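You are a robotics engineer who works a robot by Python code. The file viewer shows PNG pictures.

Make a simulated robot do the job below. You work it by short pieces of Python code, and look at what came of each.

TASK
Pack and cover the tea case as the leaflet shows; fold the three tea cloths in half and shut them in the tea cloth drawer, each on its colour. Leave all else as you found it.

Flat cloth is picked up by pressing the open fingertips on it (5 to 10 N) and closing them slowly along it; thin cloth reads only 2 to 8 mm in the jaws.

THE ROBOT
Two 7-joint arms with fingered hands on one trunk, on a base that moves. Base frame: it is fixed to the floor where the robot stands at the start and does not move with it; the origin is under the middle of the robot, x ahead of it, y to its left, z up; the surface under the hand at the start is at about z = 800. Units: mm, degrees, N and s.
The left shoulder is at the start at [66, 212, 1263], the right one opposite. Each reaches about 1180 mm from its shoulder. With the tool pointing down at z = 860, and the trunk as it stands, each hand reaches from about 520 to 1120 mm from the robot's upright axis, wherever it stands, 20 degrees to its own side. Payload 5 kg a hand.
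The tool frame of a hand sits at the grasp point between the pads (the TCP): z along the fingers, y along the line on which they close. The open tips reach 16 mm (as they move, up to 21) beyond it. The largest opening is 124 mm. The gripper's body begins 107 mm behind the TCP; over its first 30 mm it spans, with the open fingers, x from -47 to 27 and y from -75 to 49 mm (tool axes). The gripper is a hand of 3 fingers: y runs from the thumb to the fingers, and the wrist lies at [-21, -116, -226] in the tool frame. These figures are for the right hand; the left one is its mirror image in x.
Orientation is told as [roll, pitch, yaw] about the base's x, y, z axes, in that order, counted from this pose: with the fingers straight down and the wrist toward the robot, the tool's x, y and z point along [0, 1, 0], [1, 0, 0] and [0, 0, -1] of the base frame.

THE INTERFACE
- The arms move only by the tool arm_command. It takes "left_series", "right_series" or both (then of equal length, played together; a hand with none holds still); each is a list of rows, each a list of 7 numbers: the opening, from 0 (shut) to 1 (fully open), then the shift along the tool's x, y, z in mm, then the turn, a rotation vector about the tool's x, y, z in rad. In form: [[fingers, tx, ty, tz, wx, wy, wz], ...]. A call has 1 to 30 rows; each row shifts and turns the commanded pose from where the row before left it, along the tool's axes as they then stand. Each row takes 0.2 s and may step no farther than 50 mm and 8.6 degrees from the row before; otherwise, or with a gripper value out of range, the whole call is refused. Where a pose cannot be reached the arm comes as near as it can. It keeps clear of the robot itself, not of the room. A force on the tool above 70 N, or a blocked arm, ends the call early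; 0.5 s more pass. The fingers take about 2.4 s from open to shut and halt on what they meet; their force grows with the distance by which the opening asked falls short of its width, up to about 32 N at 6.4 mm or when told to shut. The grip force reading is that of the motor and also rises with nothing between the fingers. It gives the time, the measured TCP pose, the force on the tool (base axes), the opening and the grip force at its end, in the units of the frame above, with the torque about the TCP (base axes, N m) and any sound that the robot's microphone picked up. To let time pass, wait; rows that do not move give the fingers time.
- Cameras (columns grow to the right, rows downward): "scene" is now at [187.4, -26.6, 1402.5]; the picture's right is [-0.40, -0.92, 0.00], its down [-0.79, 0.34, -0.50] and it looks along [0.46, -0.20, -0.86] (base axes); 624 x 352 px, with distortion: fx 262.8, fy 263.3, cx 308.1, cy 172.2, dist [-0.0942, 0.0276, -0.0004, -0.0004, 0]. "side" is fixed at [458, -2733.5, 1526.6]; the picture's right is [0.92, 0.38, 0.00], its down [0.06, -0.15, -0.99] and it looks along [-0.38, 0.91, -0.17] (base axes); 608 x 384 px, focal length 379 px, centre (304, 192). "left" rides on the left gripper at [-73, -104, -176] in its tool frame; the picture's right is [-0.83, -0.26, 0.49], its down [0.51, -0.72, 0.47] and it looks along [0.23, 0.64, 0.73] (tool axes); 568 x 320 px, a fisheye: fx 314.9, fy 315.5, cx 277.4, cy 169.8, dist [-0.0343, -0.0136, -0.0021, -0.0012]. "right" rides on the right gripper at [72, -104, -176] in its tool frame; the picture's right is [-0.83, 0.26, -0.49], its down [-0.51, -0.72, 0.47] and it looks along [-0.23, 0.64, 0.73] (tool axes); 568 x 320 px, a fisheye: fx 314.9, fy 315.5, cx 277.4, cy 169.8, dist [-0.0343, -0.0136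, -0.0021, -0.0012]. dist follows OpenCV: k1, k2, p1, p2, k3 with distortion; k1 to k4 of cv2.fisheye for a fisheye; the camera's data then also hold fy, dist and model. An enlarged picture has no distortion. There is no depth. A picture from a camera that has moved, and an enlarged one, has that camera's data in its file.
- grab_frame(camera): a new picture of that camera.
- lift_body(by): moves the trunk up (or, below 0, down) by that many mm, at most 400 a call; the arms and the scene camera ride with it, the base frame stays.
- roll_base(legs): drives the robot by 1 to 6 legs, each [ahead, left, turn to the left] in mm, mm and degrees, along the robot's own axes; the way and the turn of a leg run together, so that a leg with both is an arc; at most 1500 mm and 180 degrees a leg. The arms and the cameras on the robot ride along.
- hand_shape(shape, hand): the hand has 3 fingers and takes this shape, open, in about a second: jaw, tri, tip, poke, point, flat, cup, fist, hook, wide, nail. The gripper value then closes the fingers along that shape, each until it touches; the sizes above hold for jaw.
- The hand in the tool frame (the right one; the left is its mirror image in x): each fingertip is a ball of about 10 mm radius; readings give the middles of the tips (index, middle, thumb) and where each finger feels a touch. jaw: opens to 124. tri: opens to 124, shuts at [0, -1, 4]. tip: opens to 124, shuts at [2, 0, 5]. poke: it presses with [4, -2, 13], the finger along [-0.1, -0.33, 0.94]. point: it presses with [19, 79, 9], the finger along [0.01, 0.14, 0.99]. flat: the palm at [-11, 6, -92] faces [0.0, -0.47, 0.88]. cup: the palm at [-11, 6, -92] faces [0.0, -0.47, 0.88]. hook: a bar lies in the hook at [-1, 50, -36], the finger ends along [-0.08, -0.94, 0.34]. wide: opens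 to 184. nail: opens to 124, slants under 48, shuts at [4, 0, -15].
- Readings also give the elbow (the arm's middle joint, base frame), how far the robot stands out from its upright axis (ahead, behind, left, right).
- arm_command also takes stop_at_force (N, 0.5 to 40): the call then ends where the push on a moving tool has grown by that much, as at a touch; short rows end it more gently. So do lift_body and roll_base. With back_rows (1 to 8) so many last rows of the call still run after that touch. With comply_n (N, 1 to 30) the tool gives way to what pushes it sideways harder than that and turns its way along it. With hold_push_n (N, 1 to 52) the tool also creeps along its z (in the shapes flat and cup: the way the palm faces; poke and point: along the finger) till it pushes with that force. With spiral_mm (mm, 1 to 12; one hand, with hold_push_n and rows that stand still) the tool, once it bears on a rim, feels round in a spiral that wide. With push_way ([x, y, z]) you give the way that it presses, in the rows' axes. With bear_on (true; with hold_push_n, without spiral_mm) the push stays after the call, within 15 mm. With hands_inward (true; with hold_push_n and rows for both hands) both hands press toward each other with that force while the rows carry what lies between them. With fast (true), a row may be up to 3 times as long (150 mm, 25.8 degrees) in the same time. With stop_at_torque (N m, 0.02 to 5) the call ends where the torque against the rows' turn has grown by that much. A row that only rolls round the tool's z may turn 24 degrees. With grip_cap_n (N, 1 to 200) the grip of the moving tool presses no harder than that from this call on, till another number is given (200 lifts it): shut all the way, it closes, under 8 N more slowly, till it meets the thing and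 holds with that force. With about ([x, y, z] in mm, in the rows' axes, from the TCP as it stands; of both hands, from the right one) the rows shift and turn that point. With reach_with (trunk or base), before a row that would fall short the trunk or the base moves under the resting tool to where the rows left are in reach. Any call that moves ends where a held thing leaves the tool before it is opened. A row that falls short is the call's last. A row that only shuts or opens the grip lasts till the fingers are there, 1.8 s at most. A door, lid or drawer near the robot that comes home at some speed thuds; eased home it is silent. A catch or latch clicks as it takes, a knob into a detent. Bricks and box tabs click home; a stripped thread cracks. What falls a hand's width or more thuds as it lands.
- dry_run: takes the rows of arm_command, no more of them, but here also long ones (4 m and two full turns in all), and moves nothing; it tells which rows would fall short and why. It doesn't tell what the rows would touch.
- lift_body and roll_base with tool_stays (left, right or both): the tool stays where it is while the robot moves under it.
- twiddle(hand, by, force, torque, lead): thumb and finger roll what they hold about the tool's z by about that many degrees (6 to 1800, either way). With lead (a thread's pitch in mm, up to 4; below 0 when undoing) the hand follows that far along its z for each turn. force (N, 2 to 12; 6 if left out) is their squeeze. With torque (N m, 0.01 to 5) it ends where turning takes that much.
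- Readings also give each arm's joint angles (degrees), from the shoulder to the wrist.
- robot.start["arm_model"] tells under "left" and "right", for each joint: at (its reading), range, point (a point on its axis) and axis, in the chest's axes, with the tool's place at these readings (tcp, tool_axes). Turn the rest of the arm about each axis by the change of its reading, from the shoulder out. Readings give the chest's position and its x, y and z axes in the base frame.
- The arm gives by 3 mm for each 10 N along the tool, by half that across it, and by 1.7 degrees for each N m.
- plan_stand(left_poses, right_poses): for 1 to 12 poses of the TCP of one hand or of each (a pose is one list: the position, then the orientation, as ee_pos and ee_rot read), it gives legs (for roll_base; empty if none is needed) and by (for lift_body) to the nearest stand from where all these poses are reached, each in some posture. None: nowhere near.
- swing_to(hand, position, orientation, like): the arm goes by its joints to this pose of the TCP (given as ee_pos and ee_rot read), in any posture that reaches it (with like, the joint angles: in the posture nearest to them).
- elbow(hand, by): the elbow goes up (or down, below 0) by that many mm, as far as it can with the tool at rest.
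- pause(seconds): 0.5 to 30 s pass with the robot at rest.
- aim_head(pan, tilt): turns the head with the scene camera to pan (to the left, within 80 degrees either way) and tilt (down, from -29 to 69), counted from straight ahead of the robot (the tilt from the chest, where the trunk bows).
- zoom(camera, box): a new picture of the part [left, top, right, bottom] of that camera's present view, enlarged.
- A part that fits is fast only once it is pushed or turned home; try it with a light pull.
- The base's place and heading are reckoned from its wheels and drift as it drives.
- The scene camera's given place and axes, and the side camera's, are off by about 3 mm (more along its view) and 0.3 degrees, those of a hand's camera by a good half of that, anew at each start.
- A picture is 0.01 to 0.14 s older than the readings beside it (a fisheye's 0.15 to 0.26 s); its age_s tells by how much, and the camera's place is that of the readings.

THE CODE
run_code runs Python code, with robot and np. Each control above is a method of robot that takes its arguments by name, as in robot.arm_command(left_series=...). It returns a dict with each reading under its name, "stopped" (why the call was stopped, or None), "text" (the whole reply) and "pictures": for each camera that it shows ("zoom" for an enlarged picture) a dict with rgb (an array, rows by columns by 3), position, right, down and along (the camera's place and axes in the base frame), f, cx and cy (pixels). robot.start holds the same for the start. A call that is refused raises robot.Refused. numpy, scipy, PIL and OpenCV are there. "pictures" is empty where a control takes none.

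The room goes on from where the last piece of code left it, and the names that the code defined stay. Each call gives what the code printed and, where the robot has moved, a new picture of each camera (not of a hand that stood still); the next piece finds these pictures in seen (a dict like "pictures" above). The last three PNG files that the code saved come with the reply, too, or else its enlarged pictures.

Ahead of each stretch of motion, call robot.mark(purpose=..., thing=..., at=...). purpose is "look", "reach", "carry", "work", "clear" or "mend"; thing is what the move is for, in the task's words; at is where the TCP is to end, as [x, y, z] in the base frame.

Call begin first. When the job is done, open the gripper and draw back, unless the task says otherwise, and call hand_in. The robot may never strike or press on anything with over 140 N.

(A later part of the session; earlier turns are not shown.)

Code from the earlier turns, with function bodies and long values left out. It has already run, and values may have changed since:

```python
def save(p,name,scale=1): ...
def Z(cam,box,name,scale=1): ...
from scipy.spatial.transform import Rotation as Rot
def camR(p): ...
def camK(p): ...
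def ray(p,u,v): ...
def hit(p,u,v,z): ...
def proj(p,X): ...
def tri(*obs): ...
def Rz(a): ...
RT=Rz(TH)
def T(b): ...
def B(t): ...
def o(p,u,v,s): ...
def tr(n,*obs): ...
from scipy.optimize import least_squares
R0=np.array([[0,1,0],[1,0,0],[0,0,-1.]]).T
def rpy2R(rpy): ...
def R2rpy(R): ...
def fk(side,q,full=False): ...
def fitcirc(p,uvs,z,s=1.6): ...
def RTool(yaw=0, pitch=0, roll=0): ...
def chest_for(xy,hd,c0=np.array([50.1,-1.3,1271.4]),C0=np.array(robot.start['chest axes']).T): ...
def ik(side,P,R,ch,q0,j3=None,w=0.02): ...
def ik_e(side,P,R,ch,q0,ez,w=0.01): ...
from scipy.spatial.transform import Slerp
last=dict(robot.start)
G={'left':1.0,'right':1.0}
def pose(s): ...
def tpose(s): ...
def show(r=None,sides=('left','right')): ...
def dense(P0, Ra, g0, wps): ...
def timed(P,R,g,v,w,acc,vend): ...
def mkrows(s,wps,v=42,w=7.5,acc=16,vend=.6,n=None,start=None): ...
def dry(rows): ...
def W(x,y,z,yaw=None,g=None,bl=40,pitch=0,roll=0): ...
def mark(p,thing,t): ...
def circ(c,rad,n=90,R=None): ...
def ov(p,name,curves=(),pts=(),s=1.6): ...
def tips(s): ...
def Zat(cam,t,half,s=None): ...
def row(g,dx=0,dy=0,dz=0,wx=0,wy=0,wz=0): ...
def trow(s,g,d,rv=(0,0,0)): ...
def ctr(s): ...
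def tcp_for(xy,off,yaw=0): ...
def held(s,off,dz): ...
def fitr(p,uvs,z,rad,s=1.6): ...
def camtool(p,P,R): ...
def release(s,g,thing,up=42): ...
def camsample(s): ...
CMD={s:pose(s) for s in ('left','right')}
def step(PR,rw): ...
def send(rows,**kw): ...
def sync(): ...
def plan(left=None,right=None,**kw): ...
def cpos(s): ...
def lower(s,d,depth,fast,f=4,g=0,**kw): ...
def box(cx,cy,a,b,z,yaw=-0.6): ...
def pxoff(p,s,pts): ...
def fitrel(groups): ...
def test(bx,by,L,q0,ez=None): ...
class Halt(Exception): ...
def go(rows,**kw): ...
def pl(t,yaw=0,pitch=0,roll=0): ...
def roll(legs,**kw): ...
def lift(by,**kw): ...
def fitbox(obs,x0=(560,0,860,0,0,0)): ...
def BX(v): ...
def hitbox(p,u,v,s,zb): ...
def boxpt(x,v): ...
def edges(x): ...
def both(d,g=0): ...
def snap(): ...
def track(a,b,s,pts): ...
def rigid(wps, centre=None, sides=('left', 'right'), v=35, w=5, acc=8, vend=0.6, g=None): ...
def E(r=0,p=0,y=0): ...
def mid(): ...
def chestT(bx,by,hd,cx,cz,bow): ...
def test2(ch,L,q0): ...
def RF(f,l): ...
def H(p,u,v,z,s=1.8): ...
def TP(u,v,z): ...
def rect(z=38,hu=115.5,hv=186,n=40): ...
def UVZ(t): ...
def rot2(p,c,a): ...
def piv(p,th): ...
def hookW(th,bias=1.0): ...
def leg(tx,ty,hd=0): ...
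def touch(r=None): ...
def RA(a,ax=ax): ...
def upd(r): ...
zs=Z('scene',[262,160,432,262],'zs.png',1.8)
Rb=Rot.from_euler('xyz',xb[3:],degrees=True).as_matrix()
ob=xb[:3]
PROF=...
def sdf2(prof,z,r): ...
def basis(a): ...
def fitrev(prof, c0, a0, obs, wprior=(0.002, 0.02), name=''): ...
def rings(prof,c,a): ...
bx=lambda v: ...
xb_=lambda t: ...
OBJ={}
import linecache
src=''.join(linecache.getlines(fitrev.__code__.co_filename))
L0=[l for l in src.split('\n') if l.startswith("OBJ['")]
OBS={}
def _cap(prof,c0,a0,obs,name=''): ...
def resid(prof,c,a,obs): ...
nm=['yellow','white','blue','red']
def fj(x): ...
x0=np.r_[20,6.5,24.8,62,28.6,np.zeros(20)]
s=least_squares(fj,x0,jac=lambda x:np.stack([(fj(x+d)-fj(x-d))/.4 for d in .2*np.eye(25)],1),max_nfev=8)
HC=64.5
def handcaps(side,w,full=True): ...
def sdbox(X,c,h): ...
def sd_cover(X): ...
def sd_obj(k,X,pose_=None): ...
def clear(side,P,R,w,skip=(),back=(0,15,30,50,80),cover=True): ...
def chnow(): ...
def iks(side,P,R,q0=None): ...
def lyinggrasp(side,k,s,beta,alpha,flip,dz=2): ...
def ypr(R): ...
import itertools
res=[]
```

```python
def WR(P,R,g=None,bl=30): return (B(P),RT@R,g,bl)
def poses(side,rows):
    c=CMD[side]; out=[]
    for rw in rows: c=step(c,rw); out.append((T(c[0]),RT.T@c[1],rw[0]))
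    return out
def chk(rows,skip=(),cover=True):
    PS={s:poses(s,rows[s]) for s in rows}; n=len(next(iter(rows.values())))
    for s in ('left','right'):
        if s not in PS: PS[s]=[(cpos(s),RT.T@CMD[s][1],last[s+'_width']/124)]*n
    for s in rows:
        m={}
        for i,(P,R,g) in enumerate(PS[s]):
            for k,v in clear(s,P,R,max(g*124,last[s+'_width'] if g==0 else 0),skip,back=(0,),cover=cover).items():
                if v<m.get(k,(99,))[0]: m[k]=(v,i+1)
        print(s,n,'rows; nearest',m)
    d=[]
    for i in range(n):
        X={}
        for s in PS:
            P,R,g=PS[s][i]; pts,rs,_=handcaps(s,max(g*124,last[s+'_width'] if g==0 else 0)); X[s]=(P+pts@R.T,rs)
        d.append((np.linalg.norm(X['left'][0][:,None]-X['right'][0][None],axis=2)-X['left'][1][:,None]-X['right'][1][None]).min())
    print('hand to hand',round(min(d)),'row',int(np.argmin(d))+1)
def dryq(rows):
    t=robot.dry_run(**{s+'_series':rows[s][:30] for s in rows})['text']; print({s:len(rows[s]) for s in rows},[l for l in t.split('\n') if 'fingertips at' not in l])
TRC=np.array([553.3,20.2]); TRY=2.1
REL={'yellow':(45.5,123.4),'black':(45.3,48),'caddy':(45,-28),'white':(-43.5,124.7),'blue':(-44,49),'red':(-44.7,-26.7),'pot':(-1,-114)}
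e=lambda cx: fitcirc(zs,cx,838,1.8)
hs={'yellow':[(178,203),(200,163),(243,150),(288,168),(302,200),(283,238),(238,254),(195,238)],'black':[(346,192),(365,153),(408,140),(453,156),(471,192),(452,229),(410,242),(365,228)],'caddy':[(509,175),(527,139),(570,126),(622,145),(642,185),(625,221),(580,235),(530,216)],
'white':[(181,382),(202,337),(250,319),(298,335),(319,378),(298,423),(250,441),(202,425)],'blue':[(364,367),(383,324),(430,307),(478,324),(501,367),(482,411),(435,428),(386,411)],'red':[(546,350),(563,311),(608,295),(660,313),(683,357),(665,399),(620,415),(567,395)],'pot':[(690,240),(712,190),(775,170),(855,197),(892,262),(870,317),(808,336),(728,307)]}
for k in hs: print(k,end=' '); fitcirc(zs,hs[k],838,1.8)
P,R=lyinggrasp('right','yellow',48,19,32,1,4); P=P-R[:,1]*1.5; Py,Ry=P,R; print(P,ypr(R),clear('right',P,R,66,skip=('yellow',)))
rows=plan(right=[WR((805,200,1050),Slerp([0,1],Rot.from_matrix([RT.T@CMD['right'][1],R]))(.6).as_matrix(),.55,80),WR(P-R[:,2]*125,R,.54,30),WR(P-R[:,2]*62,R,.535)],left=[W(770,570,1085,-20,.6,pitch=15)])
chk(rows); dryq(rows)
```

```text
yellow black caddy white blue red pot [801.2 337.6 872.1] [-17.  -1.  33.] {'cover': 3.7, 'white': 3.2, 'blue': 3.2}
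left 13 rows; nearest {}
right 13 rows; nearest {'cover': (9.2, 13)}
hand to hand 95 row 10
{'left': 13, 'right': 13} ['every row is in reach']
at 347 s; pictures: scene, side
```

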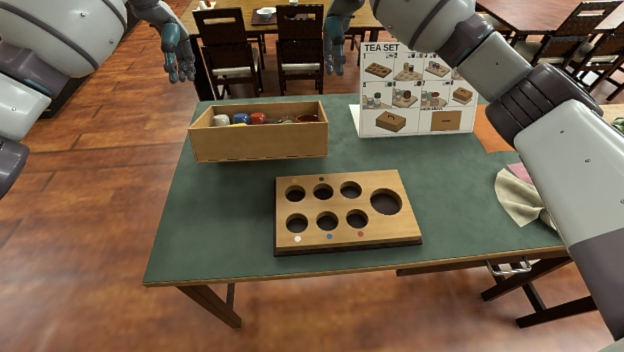

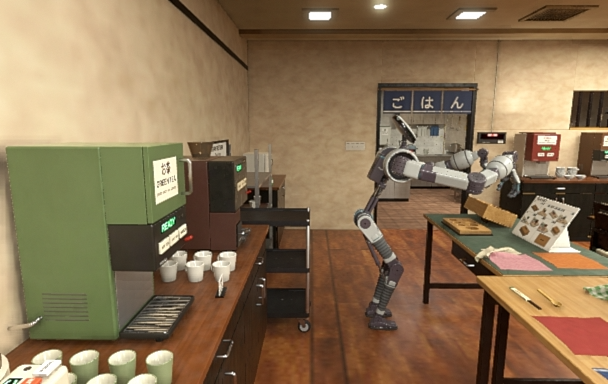

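```python
HOLE={k:np.array(fitcirc(zs,hs[k],838,1.8)[:2])+[1.2,-2.2] for k in hs}; print({k:(v.round(1).tolist(),round(fitcirc(zs,hs[k],838,1.8)[2],1)) for k,v in HOLE.items()})
def intool(c,a,P,R): return R.T@(c-P),R.T@a
def placepose(ct,at,bottom,yaw,up=(0,0,1)):
    e3=at/np.linalg.norm(at); e1=np.array([0,1.,0])-e3*e3[1]; e1/=np.linalg.norm(e1)
    E3=np.array(up,float); E1=np.array([np.cos(np.radians(yaw)),np.sin(np.radians(yaw)),0]); E1-=E3*(E1@E3); E1/=np.linalg.norm(E1)
    R=np.stack([E1,np.cross(E3,E1),E3],1)@np.stack([e1,np.cross(e3,e1),e3],1).T
    return np.array(bottom,float)-R@ct,R
ct,at=intool(*OBJ['yellow'],Py,Ry); print(ct,at*100)
q0=iks('right',Py,Ry)[0]
for yaw in (20,0,-20,-40):
    P,R=placepose(ct,at,(*HOLE['yellow'],815),yaw); q,e,pts=iks('right',P,R,q0); print(yaw,P.round(0),ypr(R),clear('right',P,R,57,back=(0,)),round(e),q.round(0),pts[3].round(0),pts[5].round(0))
mark('reach','yellow cup',Py)
r=go(rows); show(r)
g1=Zat('right',OBJ['yellow'][0]+OBJ['yellow'][1]*30,75); ov(g1,'g1.png',[rings(PROF['cup'],*OBJ[k]) for k in ('yellow','blue','white')],[B(Py+Ry@t) for t in last['right_fingertips']])
```

```text
{'yellow': ([594.1, 145.5], np.float64(28.0)), 'black': ([596.8, 70.0], np.float64(28.2)), 'caddy': ([599.7, -5.8], np.float64(30.2)), 'white': ([504.6, 142.3], np.float64(28.2)), 'blue': ([507.3, 67.1], np.float64(28.2)), 'red': ([510.1, -8.9], np.float64(28.4)), 'pot': ([558.1, -94.1], np.float64(43.4))}
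[-40.7   1.5  29.4] [ 84.8   0.  -53. ]
20 [594. 142. 865.] [58.  0. 20.] {'cover': -5.7} 0 [ 51.  47. -47. 111.  83. -34.  34.] [ 245. -405.  963.] [554. -88. 967.]
0 [593. 142. 865.] [58.  0.  0.] {'cover': 7.6} 0 [ 37.  41. -35. 121.  40. -37.  70.] [ 172. -375.  901.] [477. -60. 967.]
-20 [591. 143. 865.] [ 58.   0. -20.] {} 0 [ 20.  16. -18. 128.  14. -52.  71.] [  53. -202.  797.] [414.  -8. 967.]
-40 [591. 144. 865.] [ 58.   0. -40.] {} 0 [ 21.  16. -30. 130. -20. -61. 102.] [  56. -197.  796.] [372.  63. 967.]
   t: 350.5
   left joints allow a turn about the tool's z of: [80.0, -150.0]
   right joints allow a turn about the tool's z of: [110.0, -110.0]
left T [ 770.3  570.4 1083.5] [ -0.4  15.1 -19.9] w 73.7 grip 0.1 F [0.2 0.3 0.8] Tq [-3. -2. -3.] elb [ 333.  704. 1156.] q [ 92.  50. -43.  81.  70. -93.  -2.]
right T [791.  352.3 932.1] [-17.2  -1.2  32.9] w 66.4 grip 0.0 F [ 0.3 -0.4 -0.4] Tq [1. 2. 2.] elb [ 511.  -86. 1106.] q [ 95.   7. -76.  82.  32. -78.  37.]
at 351 s; pictures: scene, right, left, side, g1.png
```

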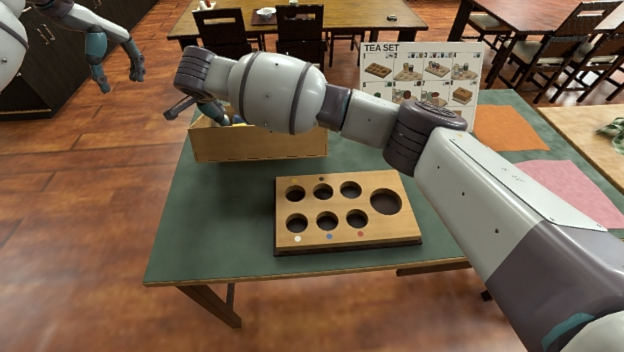

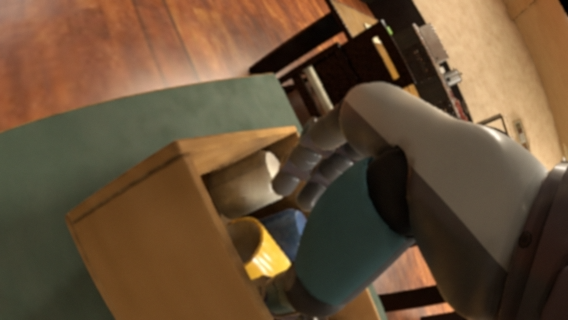

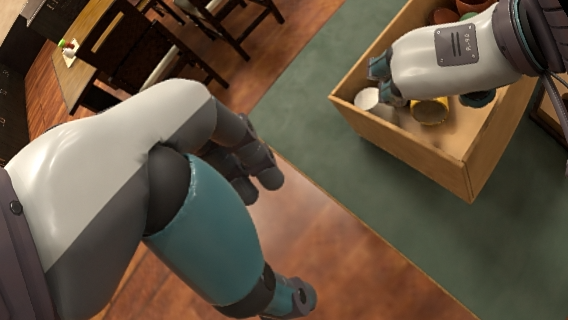

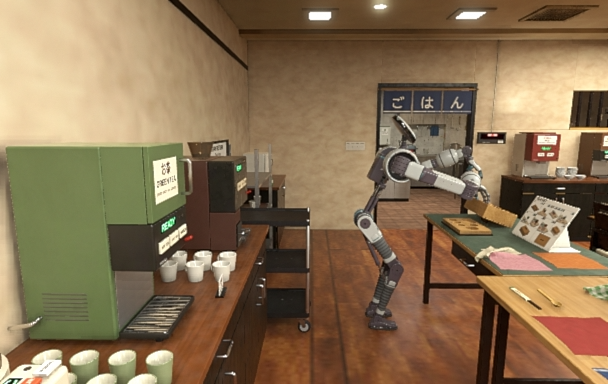

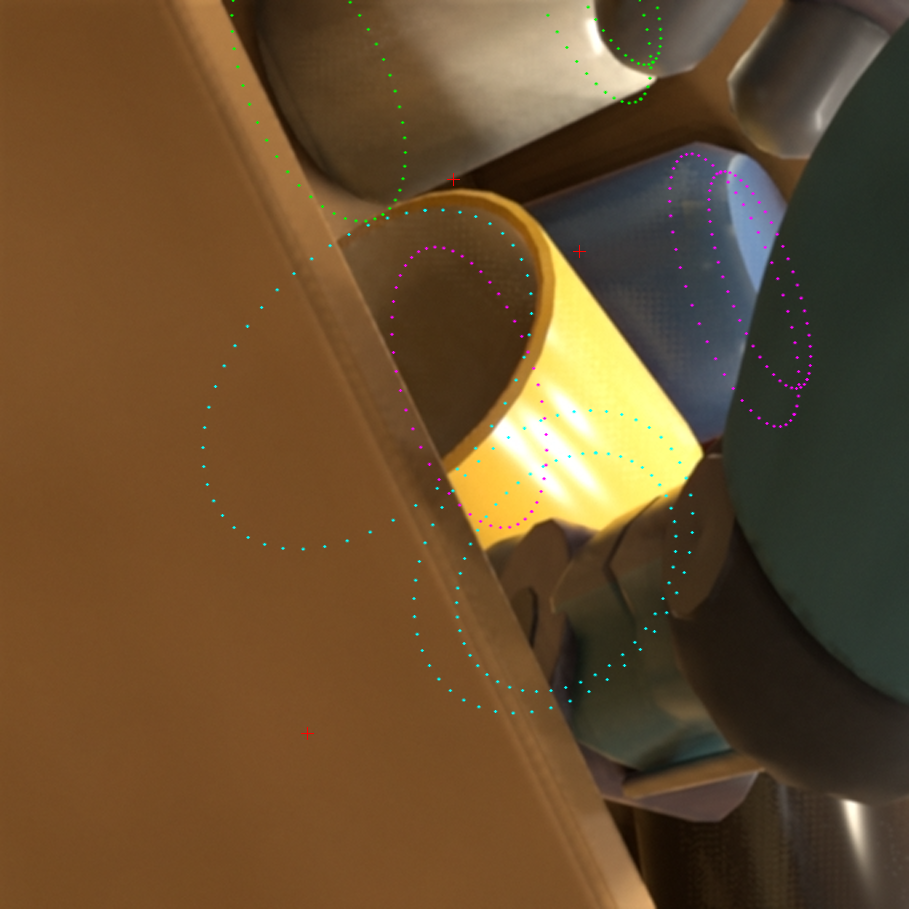

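```python
g2=Zat('left',OBJ['yellow'][0]+OBJ['yellow'][1]*50+[20,20,0],55); ov(g2,'g2.png',[rings(PROF['cup'],*OBJ[k]) for k in ('yellow','blue','white')],tips('right'))
```

```text
at 351 s; pictures: g2.png
```

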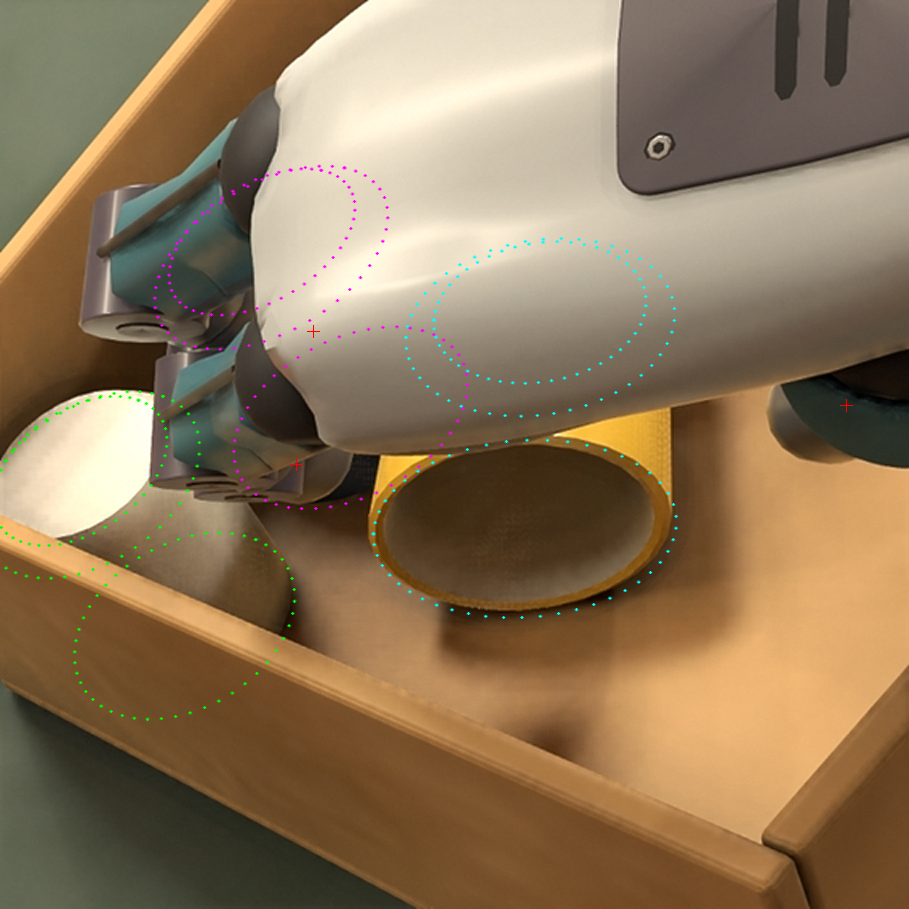

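```python
old=OBJ['yellow']
OBJ['yellow']=fitrev(PROF['cup'],*old,[(g1,1.6,[(345,236),(400,203),(460,189),(520,203),(550,255),(552,330),(510,410),(455,468)],PROF['cup'][-1]),(g1,1.6,[(570,275),(630,355),(695,440)]),(g2,1.6,[(370,525),(400,470),(470,440),(560,436),(640,460),(671,505),(650,560),(580,600),(500,610),(420,590)],PROF['cup'][-1]),(g2,1.6,[(378,462),(671,420)])]+[OBS['yellow'][0]],wprior=(.002,.3),name='yellow')
d=(OBJ['yellow'][0]+OBJ['yellow'][1]*48)-(old[0]+old[1]*48); print('shift',d,'tool',Ry.T@d)
```

```text
yellow bottom [827.6, 299.4, 863.2] axis [-0.513, 0.824, 0.242] rms 0.44 max 1.1
shift [-0.2  1.5  6.5] tool [-0.6  0.7 -6.6]
at 351 s; pictures: none, as the robot has not moved
```

```python
for k in OBJ:
    if k!='yellow': OBJ[k]=(OBJ[k][0]+np.array([-.2,1.3,5.5]),OBJ[k][1])
def sd_cover(X):
    q=(X-ob)@Rb
    return np.min([sdbox(q,np.array(c),np.array(h_)) for c,h_ in [((0,0,2.5),(112.5,183,3)),((109.5,0,50),(3,183,50)),((-109.5,0,50),(3,183,50)),((0,180,50),(112.5,3,50)),((0,-180,50),(112.5,3,50))]],0)
def cur(s): P,R=pose(s); return T(P),RT.T@R
Py=Py+d; print(Py,clear('right',Py,Ry,66,skip=('yellow',)))
rows=plan(right=[WR(Py-Ry[:,2]*30,Ry,.535,5),WR(Py,Ry,.535)],v=10,acc=4)
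r=send(rows,stop_at_force=3); show(r,('right',)); touch(); print('left to go',Ry.T@(Py-cur('right')[0]))
if not r['stopped']:
    r=go({'right':[row(0),row(0),row(0)]},grip_cap_n=7); show(r,('right',)); touch()
g1=Zat('right',OBJ['yellow'][0]+OBJ['yellow'][1]*40,80); ov(g1,'g1.png',[rings(PROF['cup'],*OBJ['yellow'])])
g2=Zat('left',OBJ['yellow'][0]+OBJ['yellow'][1]*50+[10,10,0],45); ov(g2,'g2.png',[rings(PROF['cup'],*OBJ['yellow'])],tips('right'))
```

```text
[801.  339.  878.6] {'cover': 4.1, 'white': 3.9, 'blue': 3.6}
   t: 353.4
   right joints allow a turn about the tool's z of: [90.0, -110.0]
right T [802.4 338.3 879.1] [-17.1  -1.2  32.8] w 66.4 grip 0.1 F [-0.1 -0.1 -0.2] Tq [ 4. -5.  1.] elb [ 498.  -93. 1079.] q [ 92.   8. -78.  80.  30. -73.  37.]
left touch None
right touch None
left to go [ 1.5 -0.8  0.1]
   t: 355.1
   right joints allow a turn about the tool's z of: [90.0, -110.0]
right T [802.3 338.1 879.6] [-17.2  -1.2  32.9] w 48.1 grip 7.3 F [ 0.1 -0.1 -0.2] Tq [ 1. -3.  1.] elb [ 498.  -93. 1079.] q [ 92.   8. -78.  80.  30. -73.  37.]
left touch None
right touch [[8.3, 26.1, 3.9], [-14.1, 22.2, 7.4], [2.3, -28.3, 5.3]]
at 355 s; pictures: scene, right, side, g1.png, g2.png
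```

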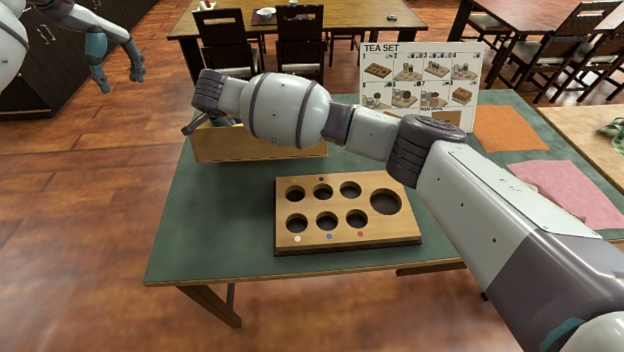

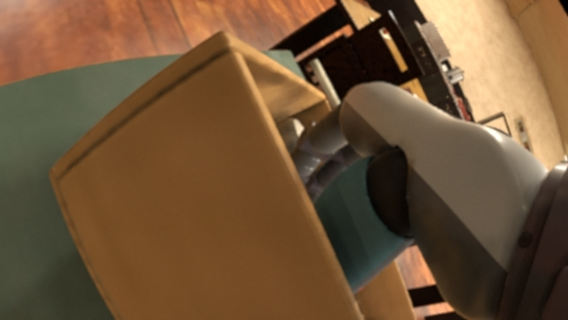

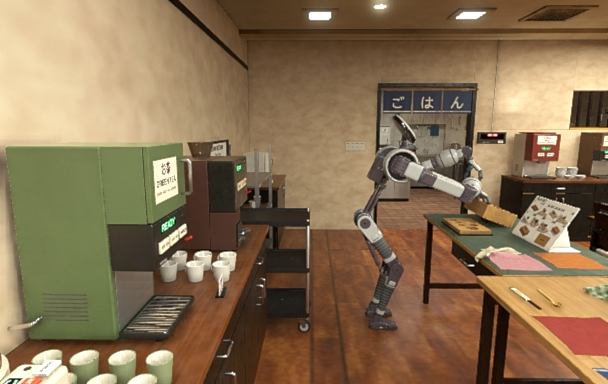

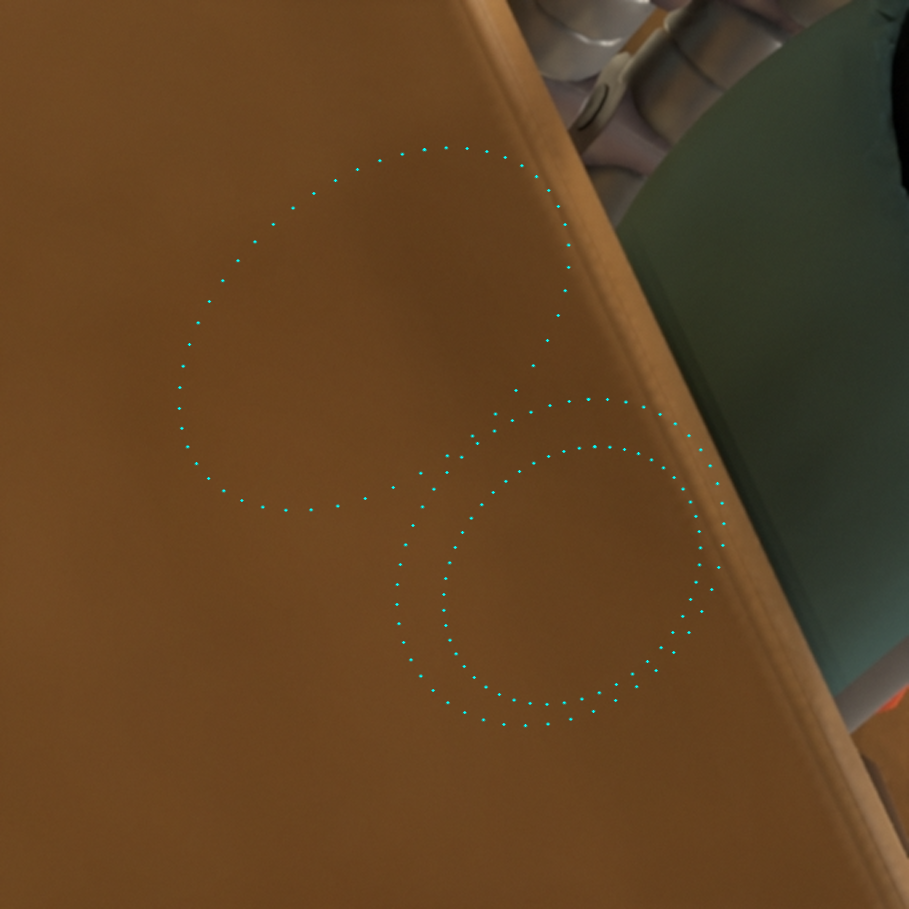

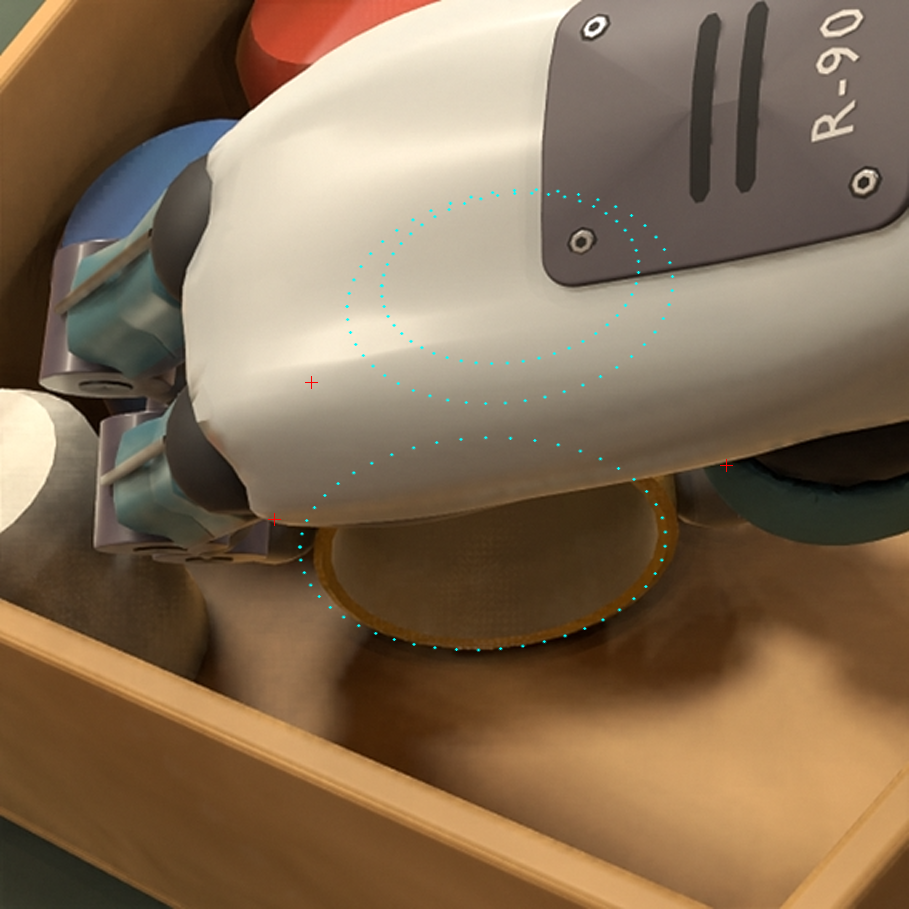

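```python
Pn,Rn=cur('right'); cy,ay=OBJ.pop('yellow'); ct,at=intool(cy-Ry[:,1]*2,ay,Pn,Rn)
res=[]
for s_,beta,alpha,dz,off in itertools.product((52,57,62),(0,10,20,28),(25,35,45),(2,6),(0,4)):
    P,R=lyinggrasp('left','caddy',s_,beta,alpha,1,dz); P=P+R[:,1]*off
    c=clear('left',P,R,70,skip=('caddy',),back=(0,20,50)); res.append((min(c.values()),s_,beta,alpha,dz,off,c))
res.sort(key=lambda x:-x[0])
for x in res[:6]+[x for x in res if x[1]==57][:4]+[x for x in res if x[1]==52][:3]:
    P,R=lyinggrasp('left','caddy',*x[1:4],1,x[4]); q,e,pts=iks('left',P,R); print(x,P.round(0),ypr(R),round(e),q.round(0))
```

```text
(5.7, 62, 0, 25, 6, 0, {'cover': 6.5, 'black': 5.7}) [776. 196. 896.] [   6.  -13. -125.] 0 [  84.   14.  -41.   55.   93. -103.  -96.]
(4.0, 62, 0, 25, 6, 4, {'cover': 4.0, 'black': 5.2}) [776. 196. 896.] [   6.  -13. -125.] 0 [  84.   14.  -41.   55.   93. -103.  -96.]
(3.7, 62, 0, 25, 2, 0, {'cover': 7.6, 'black': 3.7}) [776. 195. 892.] [   6.  -13. -125.] 0 [  84.   14.  -41.   55.   92. -103.  -96.]
(3.2, 62, 0, 25, 2, 4, {'cover': 5.1, 'black': 3.2}) [776. 195. 892.] [   6.  -13. -125.] 0 [  84.   14.  -41.   55.   92. -103.  -96.]
(0.7, 57, 0, 25, 6, 0, {'cover': 10.4, 'black': 0.7}) [780. 193. 894.] [   6.  -13. -125.] 0 [  84.   13.  -41.   53.   92. -103.  -96.]
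(0.6, 57, 10, 25, 6, 0, {'cover': 0.6, 'black': 2.5}) [780. 193. 895.] [   6.   -3. -128.] 0 [  85.   15.  -46.   59.   89. -102.  -96.]
(0.7, 57, 0, 25, 6, 0, {'cover': 10.4, 'black': 0.7}) [780. 193. 894.] [   6.  -13. -125.] 0 [  84.   13.  -41.   53.   92. -103.  -96.]
(0.6, 57, 10, 25, 6, 0, {'cover': 0.6, 'black': 2.5}) [780. 193. 895.] [   6.   -3. -128.] 0 [  85.   15.  -46.   59.   89. -102.  -96.]
(0.5, 57, 0, 35, 6, 0, {'cover': 0.5, 'black': 1.1}) [779. 194. 894.] [  16.  -13. -125.] 0 [ 79.  18. -38.  63.  94. -96. -99.]
(0.2, 57, 0, 25, 6, 4, {'cover': 7.9, 'black': 0.2}) [780. 193. 894.] [   6.  -13. -125.] 0 [  84.   13.  -41.   53.   92. -103.  -96.]
(-2.1, 52, 10, 25, 6, 0, {'cover': 3.5, 'black': -2.1, 'pot': 24.7}) [783. 190. 893.] [   6.   -3. -128.] 0 [  86.   15.  -46.   58.   88. -101.  -97.]
(-2.9, 52, 10, 25, 6, 4, {'cover': 1.1, 'black': -2.9}) [783. 190. 893.] [   6.   -3. -128.] 0 [  86.   15.  -46.   58.   88. -101.  -97.]
(-3.8, 52, 0, 35, 6, 0, {'cover': 3.2, 'black': -3.8}) [783. 191. 893.] [  16.  -13. -125.] 0 [ 80.  17. -39.  62.  93. -96. -99.]
at 355 s; pictures: none, as the robot has not moved
```

```python
def slerp(A,B_,t): return Slerp([0,1],Rot.from_matrix([A,B_]))(t).as_matrix()
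Ph,Rh=placepose(ct,at,(*HOLE['yellow'],852),-18)
Pc,Rc=lyinggrasp('left','caddy',61,0,25,1,5)
P0,R0c=cpos('right'),RT.T@CMD['right'][1]
G['right']=0
rows=plan(right=[WR(P0-Rn[:,2]*25-Rn[:,1]*2,R0c,0,10),WR(P0-Rn[:,2]*135-Rn[:,1]*2,R0c,0,40),WR((720,300,1075),slerp(R0c,Rh,.35),0,60),WR((600,170,1010),slerp(R0c,Rh,.85),0,60),WR(Ph+[0,0,35],Rh,0,15),WR(Ph,Rh,0)],left=[W(775,560,1090,-50,.58,60,pitch=8),WR((770,400,1090),Rc,.57)],v=32)
def heldchk(side,rows,prof,ct,at):
    m={}
    for i,(P,R,g) in enumerate(poses(side,rows[side])):
        X=T(rings(prof,P+R@ct,R@at)); d={'cover':sd_cover(X).min(),**{k:sd_obj(k,X).min() for k in OBJ}}
        for k,v in d.items():
            if v<min(25,m.get(k,(99,))[0]): m[k]=(round(float(v),1),i+1)
    print('held',m)
chk(rows); heldchk('right',rows,PROF['cup'],ct,at); dryq(rows)
```

```text
left 20 rows; nearest {}
right 20 rows; nearest {'cover': (13.8, 2), 'white': (17.1, 1), 'blue': (14.6, 1)}
hand to hand 71 row 5
held {'cover': (6.9, 1), 'blue': (8.0, 1)}
{'left': 20, 'right': 20} ['every row is in reach']
at 355 s; pictures: scene, side
```

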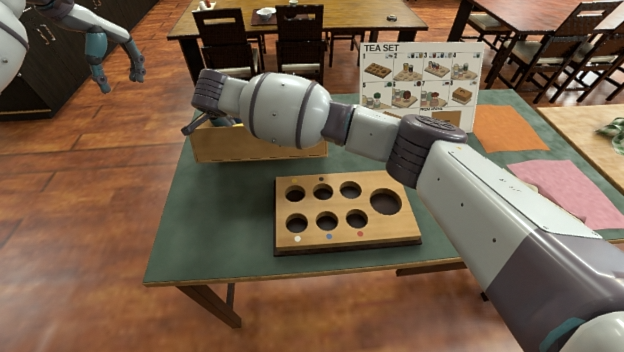

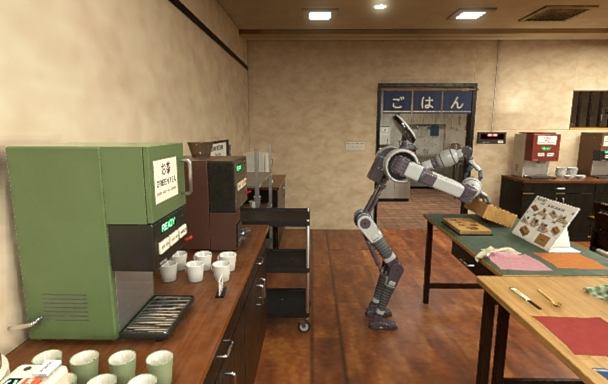

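```python
mark('carry','yellow cup',Ph-[0,0,38])
r=go(rows); show(r); touch()
def hole_ring(k,z=838):
    rad={'pot':43.5,'caddy':30.4}.get(k,28.3); th=np.linspace(0,2*np.pi,50); return np.array([B((HOLE[k][0]+rad*np.cos(t),HOLE[k][1]+rad*np.sin(t),z)) for t in th])
def look(side,k,prof,ct,at,hh=70,hs_=34,cams=None):
    P,R=cur(side); c,a=P+R@ct,R@at; out=[]
    for i,(cam,hf) in enumerate(cams or [(side,hh),('scene',hs_*1.78)]):
        g=Zat(cam,c+a*18,hf); ov(g,'g%d.png'%(i+1),[rings(prof,c,a)]+([hole_ring(k)] if k else []),s=1.8 if cam in('scene','side') else 1.6); out.append(g)
    return out
g1,g2=look('right','yellow',PROF['cup'],ct,at,85,26)
```

```text
t: 359.6
   left joints allow a turn about the tool's z of: [60.0, -280.0]
   right joints allow a turn about the tool's z of: [110.0, -330.0]
left T [ 771.8  399.7 1090.2] [   5.8  -12.9 -125.1] w 72.1 grip 0.1 F [ 0.3  1.4 -0.7] Tq [ 1. -5.  0.] elb [ 435.  599. 1196.] q [ 103.   34.  -59.   55.  120. -111.  -97.]
right T [595.2 139.2 899. ] [ 58.6  -1.1 -17.9] w 47.6 grip 6.3 F [ 0.   0.1 -0.8] Tq [ 1. -1. -2.] elb [ 172. -376.  904.] q [ 37.  41. -40. 130.   5. -48. 107.]
left touch None
right touch [[7.7, 27.3, 3.7], [-14.4, 23.3, 7.0], [2.2, -27.8, 5.3]]
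at 360 s; pictures: scene, right, left, side, g1.png, g2.png
```

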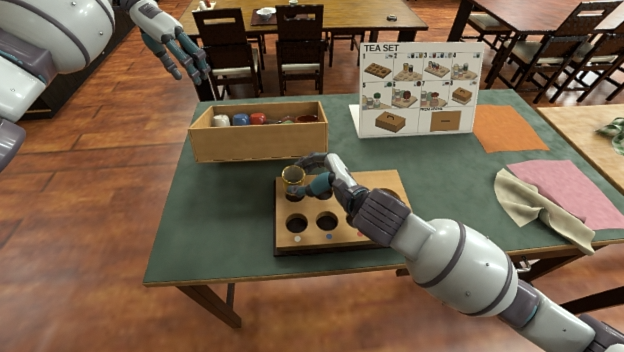

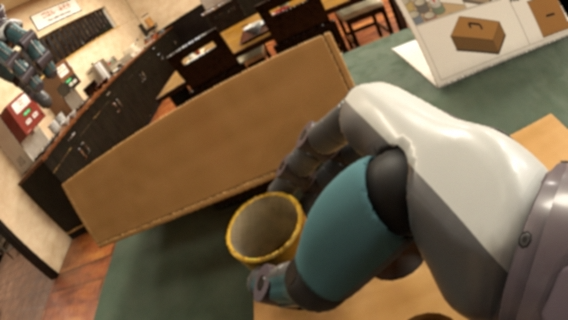

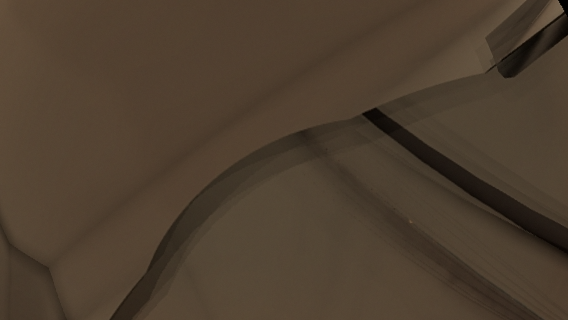

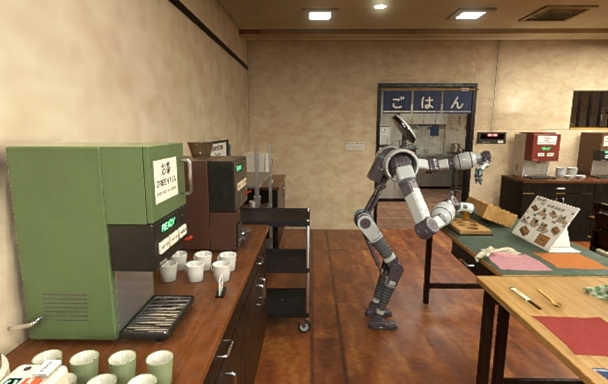

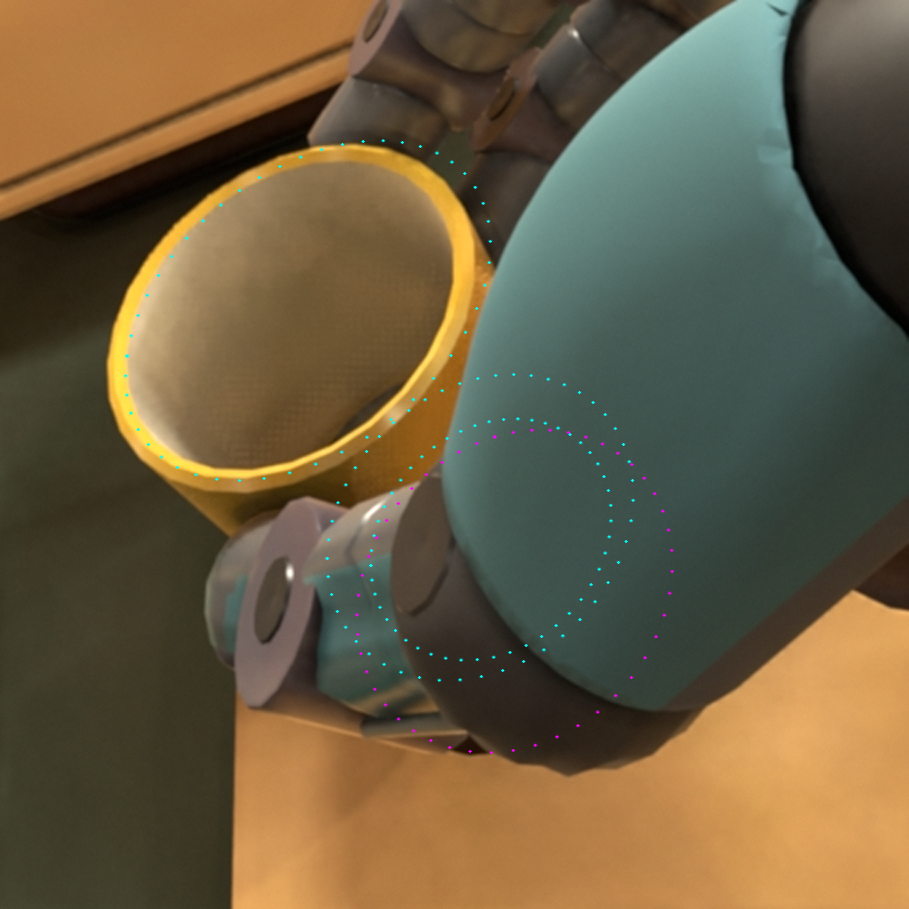

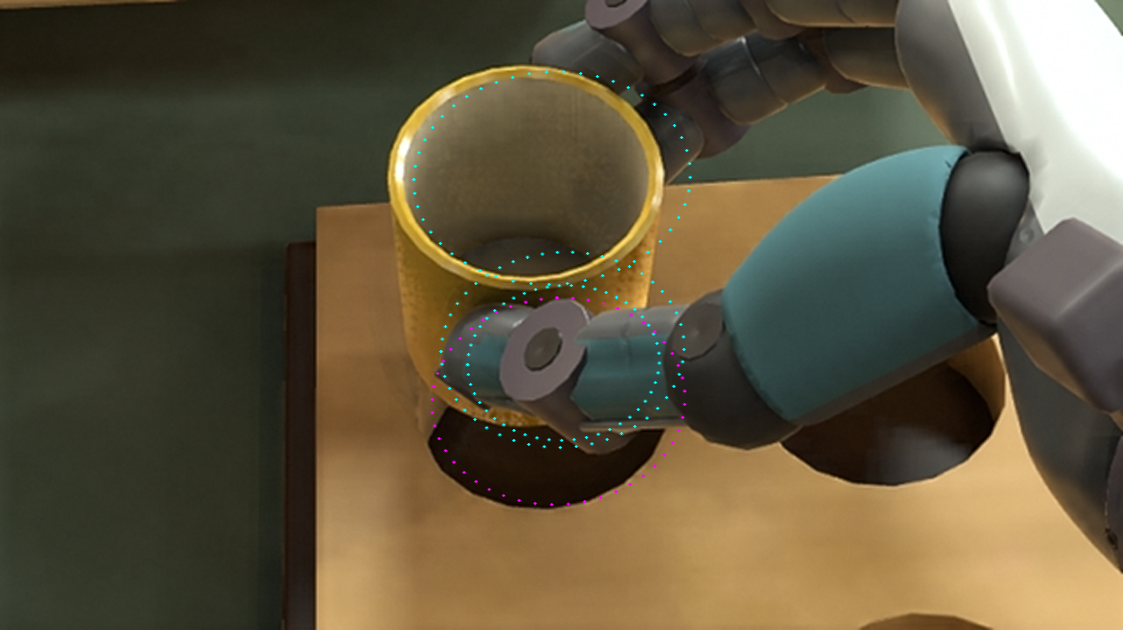

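```python
RIM=PROF['cup'][-1]
oh=[(g1,1.6,[(108,370),(130,280),(230,181),(340,144),(420,162),(468,215),(470,310),(420,400),(310,476),(230,492),(135,450)],RIM),(g1,1.6,[(190,500),(225,533),(488,258)])]
os_=[(g2,1.8,[(388,180),(405,120),(460,80),(525,65),(610,88),(655,135),(662,195),(620,260),(530,289),(440,268),(400,225)],RIM),(g2,1.8,[(397,260),(407,350),(425,390),(480,420),(530,427),(655,250),(648,305)])]
P,R=cur('right')
c1,a1_=fitrev(PROF['cup'],P+R@ct,R@at,oh,name='hand'); c2,a2_=fitrev(PROF['cup'],P+R@ct,R@at,os_,name='scene'); c3,a3=fitrev(PROF['cup'],P+R@ct,R@at,oh+os_,name='both')
for c,a in ((c1,a1_),(c2,a2_),(c3,a3)): print('rim',c+a*HC)
print(fitr(g2,[(429,440),(455,480),(500,502),(550,509),(600,498),(640,470),(661,435)],838,28.3,1.8),HOLE['yellow'])
print('insert left edge hand',H(g1,235,750,838,1.6),H(g1,233,900,838,1.6),'scene',H(g2,316,300,838),H(g2,316,600,838))
```

```text
hand bottom [602.4, 152.1, 848.2] axis [-0.075, -0.066, 0.995] rms 0.14 max 0.3
scene bottom [604.7, 152.7, 847.1] axis [-0.093, -0.048, 0.995] rms 0.31 max 0.7
both bottom [605.5, 153.0, 846.3] axis [-0.094, -0.058, 0.994] rms 0.39 max 1.0
rim [597.5 147.8 912.4]
rim [598.7 149.6 911.3]
rim [599.4 149.3 910.4]
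(array([593.2, 148.4]), 0.85) [594.1 145.5]
insert left edge hand [576.6 196.7 838. ] [553.1 195.6 838. ] scene [623.9 200.7 838. ] [543.5 197.7 838. ]
at 360 s; pictures: none, as the robot has not moved
```

```python
def moveto(side,P,R,g=0,**kw):
    # short correction, from the measured pose
    CMD[side]=pose(side); G[side]=g
    return go(plan(**{side:[WR(P,R,g)]},v=kw.pop('v',12),acc=kw.pop('acc',5)),**kw)
a=np.array([-.085,-.057,.995]); ct,at=intool(np.array([604,151.3,847.5]),a/np.linalg.norm(a),P,R)
print('tips above cup bottom',[round(float((np.array(t)-ct)@at),1) for t in last['right_fingertips']])
HOLE['yellow']=np.array([594.3,146.])
Ph,Rh=placepose(ct,at,(*HOLE['yellow'],843),-18)
r=moveto('right',Ph,Rh); P,R=cur('right'); print('bottom',P+R@ct,100*R@at)
g1,g2=look('right','yellow',PROF['cup'],ct,at,85,26)
```

```text
tips above cup bottom [55.1, 35.0, 52.1]
bottom [592.8 146.5 845.2] [ -0.1  -0.2 100. ]
at 361 s; pictures: scene, right, side, g1.png, g2.png
```

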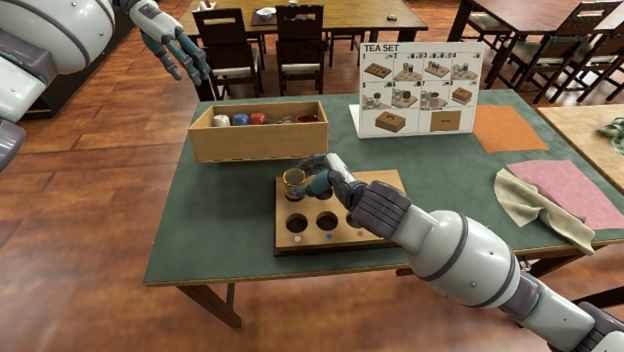

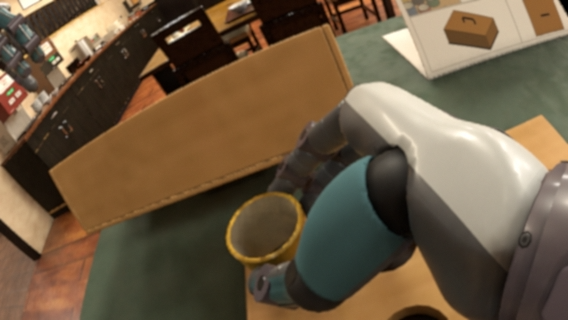

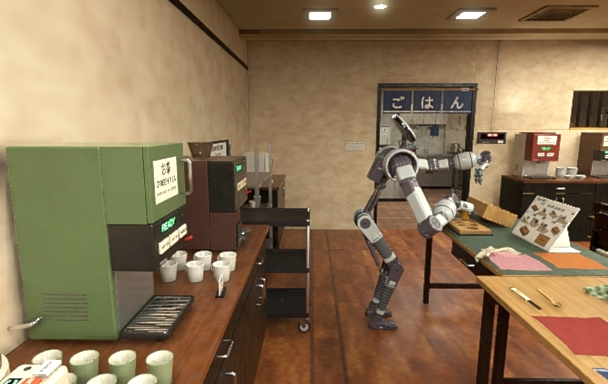

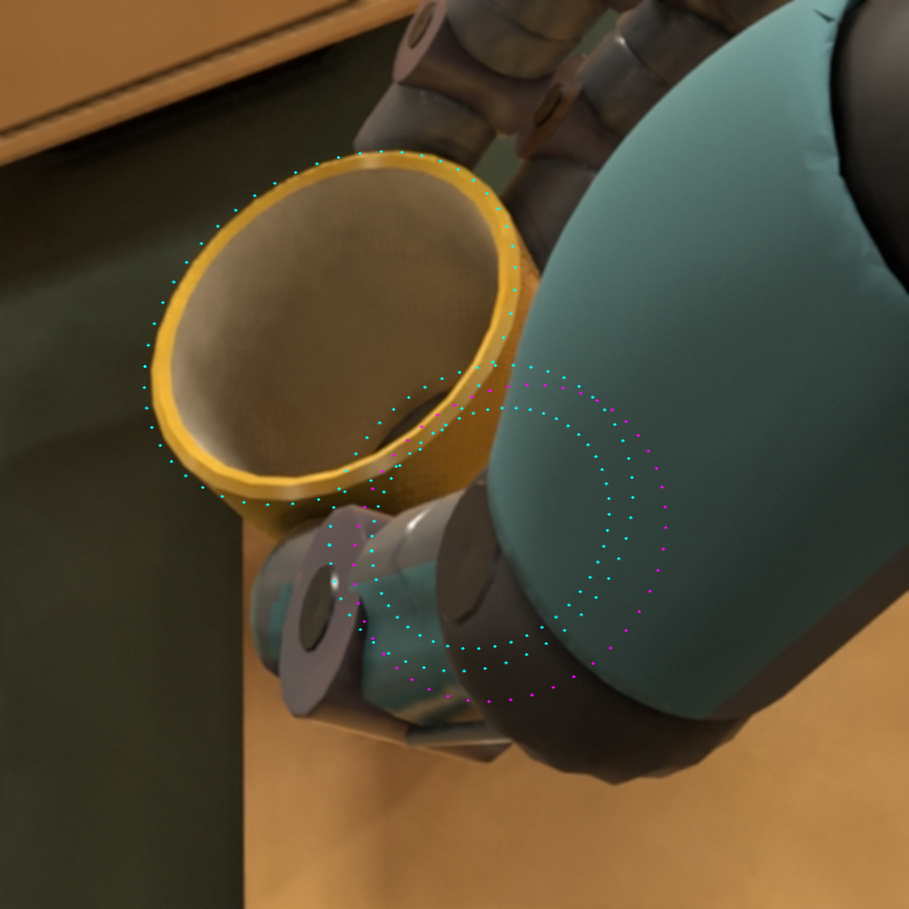

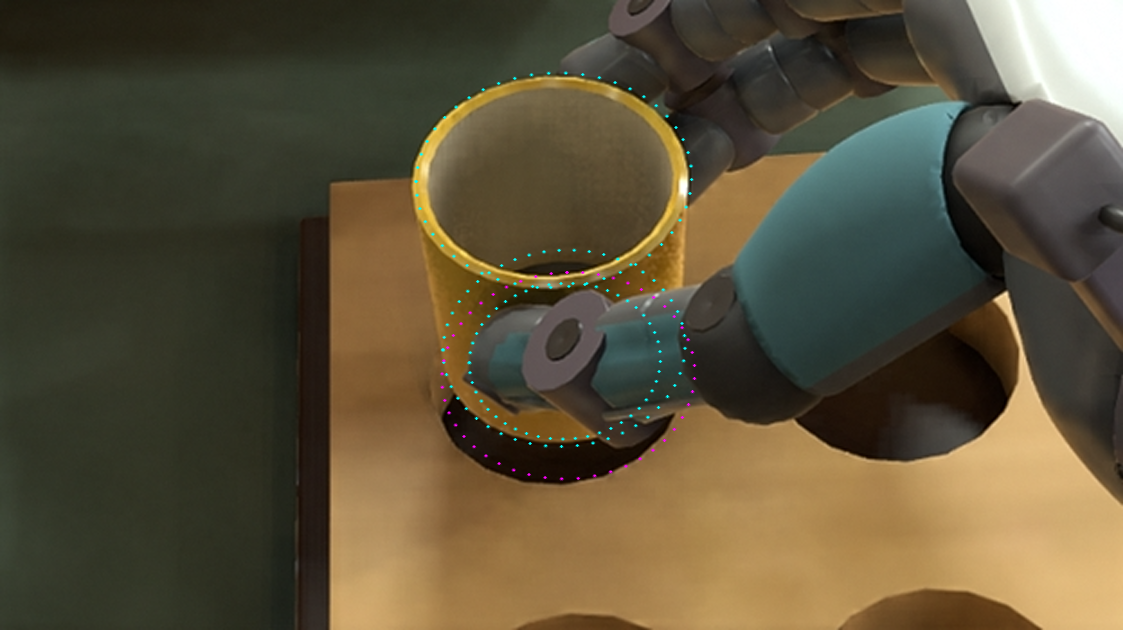

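```python
r=lower('right',(0,.5),33,15,f=3); show(r,('right',)); touch(); P,R=cur('right'); print('bottom',P+R@ct,100*R@at)
g1,g2=look('right','yellow',PROF['cup'],ct,at,85,26)
```

```text
t: 363.6
   right joints allow a turn about the tool's z of: [100.0, -330.0]
right T [588.8 138.5 864.2] [ 54.1   2.5 -18.2] w 46.2 grip 7.3 F [ 0.1  0.5 -1.6] Tq [-3. -2. -3.] elb [ 178. -369.  902.] q [ 37.  41. -42. 128.   8. -52. 105.]
left touch None
right touch [[8.6, 28.1, 5.4], [-14.1, 23.3, 7.0], [2.7, -27.3, 5.2]]
bottom [593.3 147.7 811.6] [ -0.1  -0.2 100. ]
at 364 s; pictures: scene, right, side, g1.png, g2.png
```

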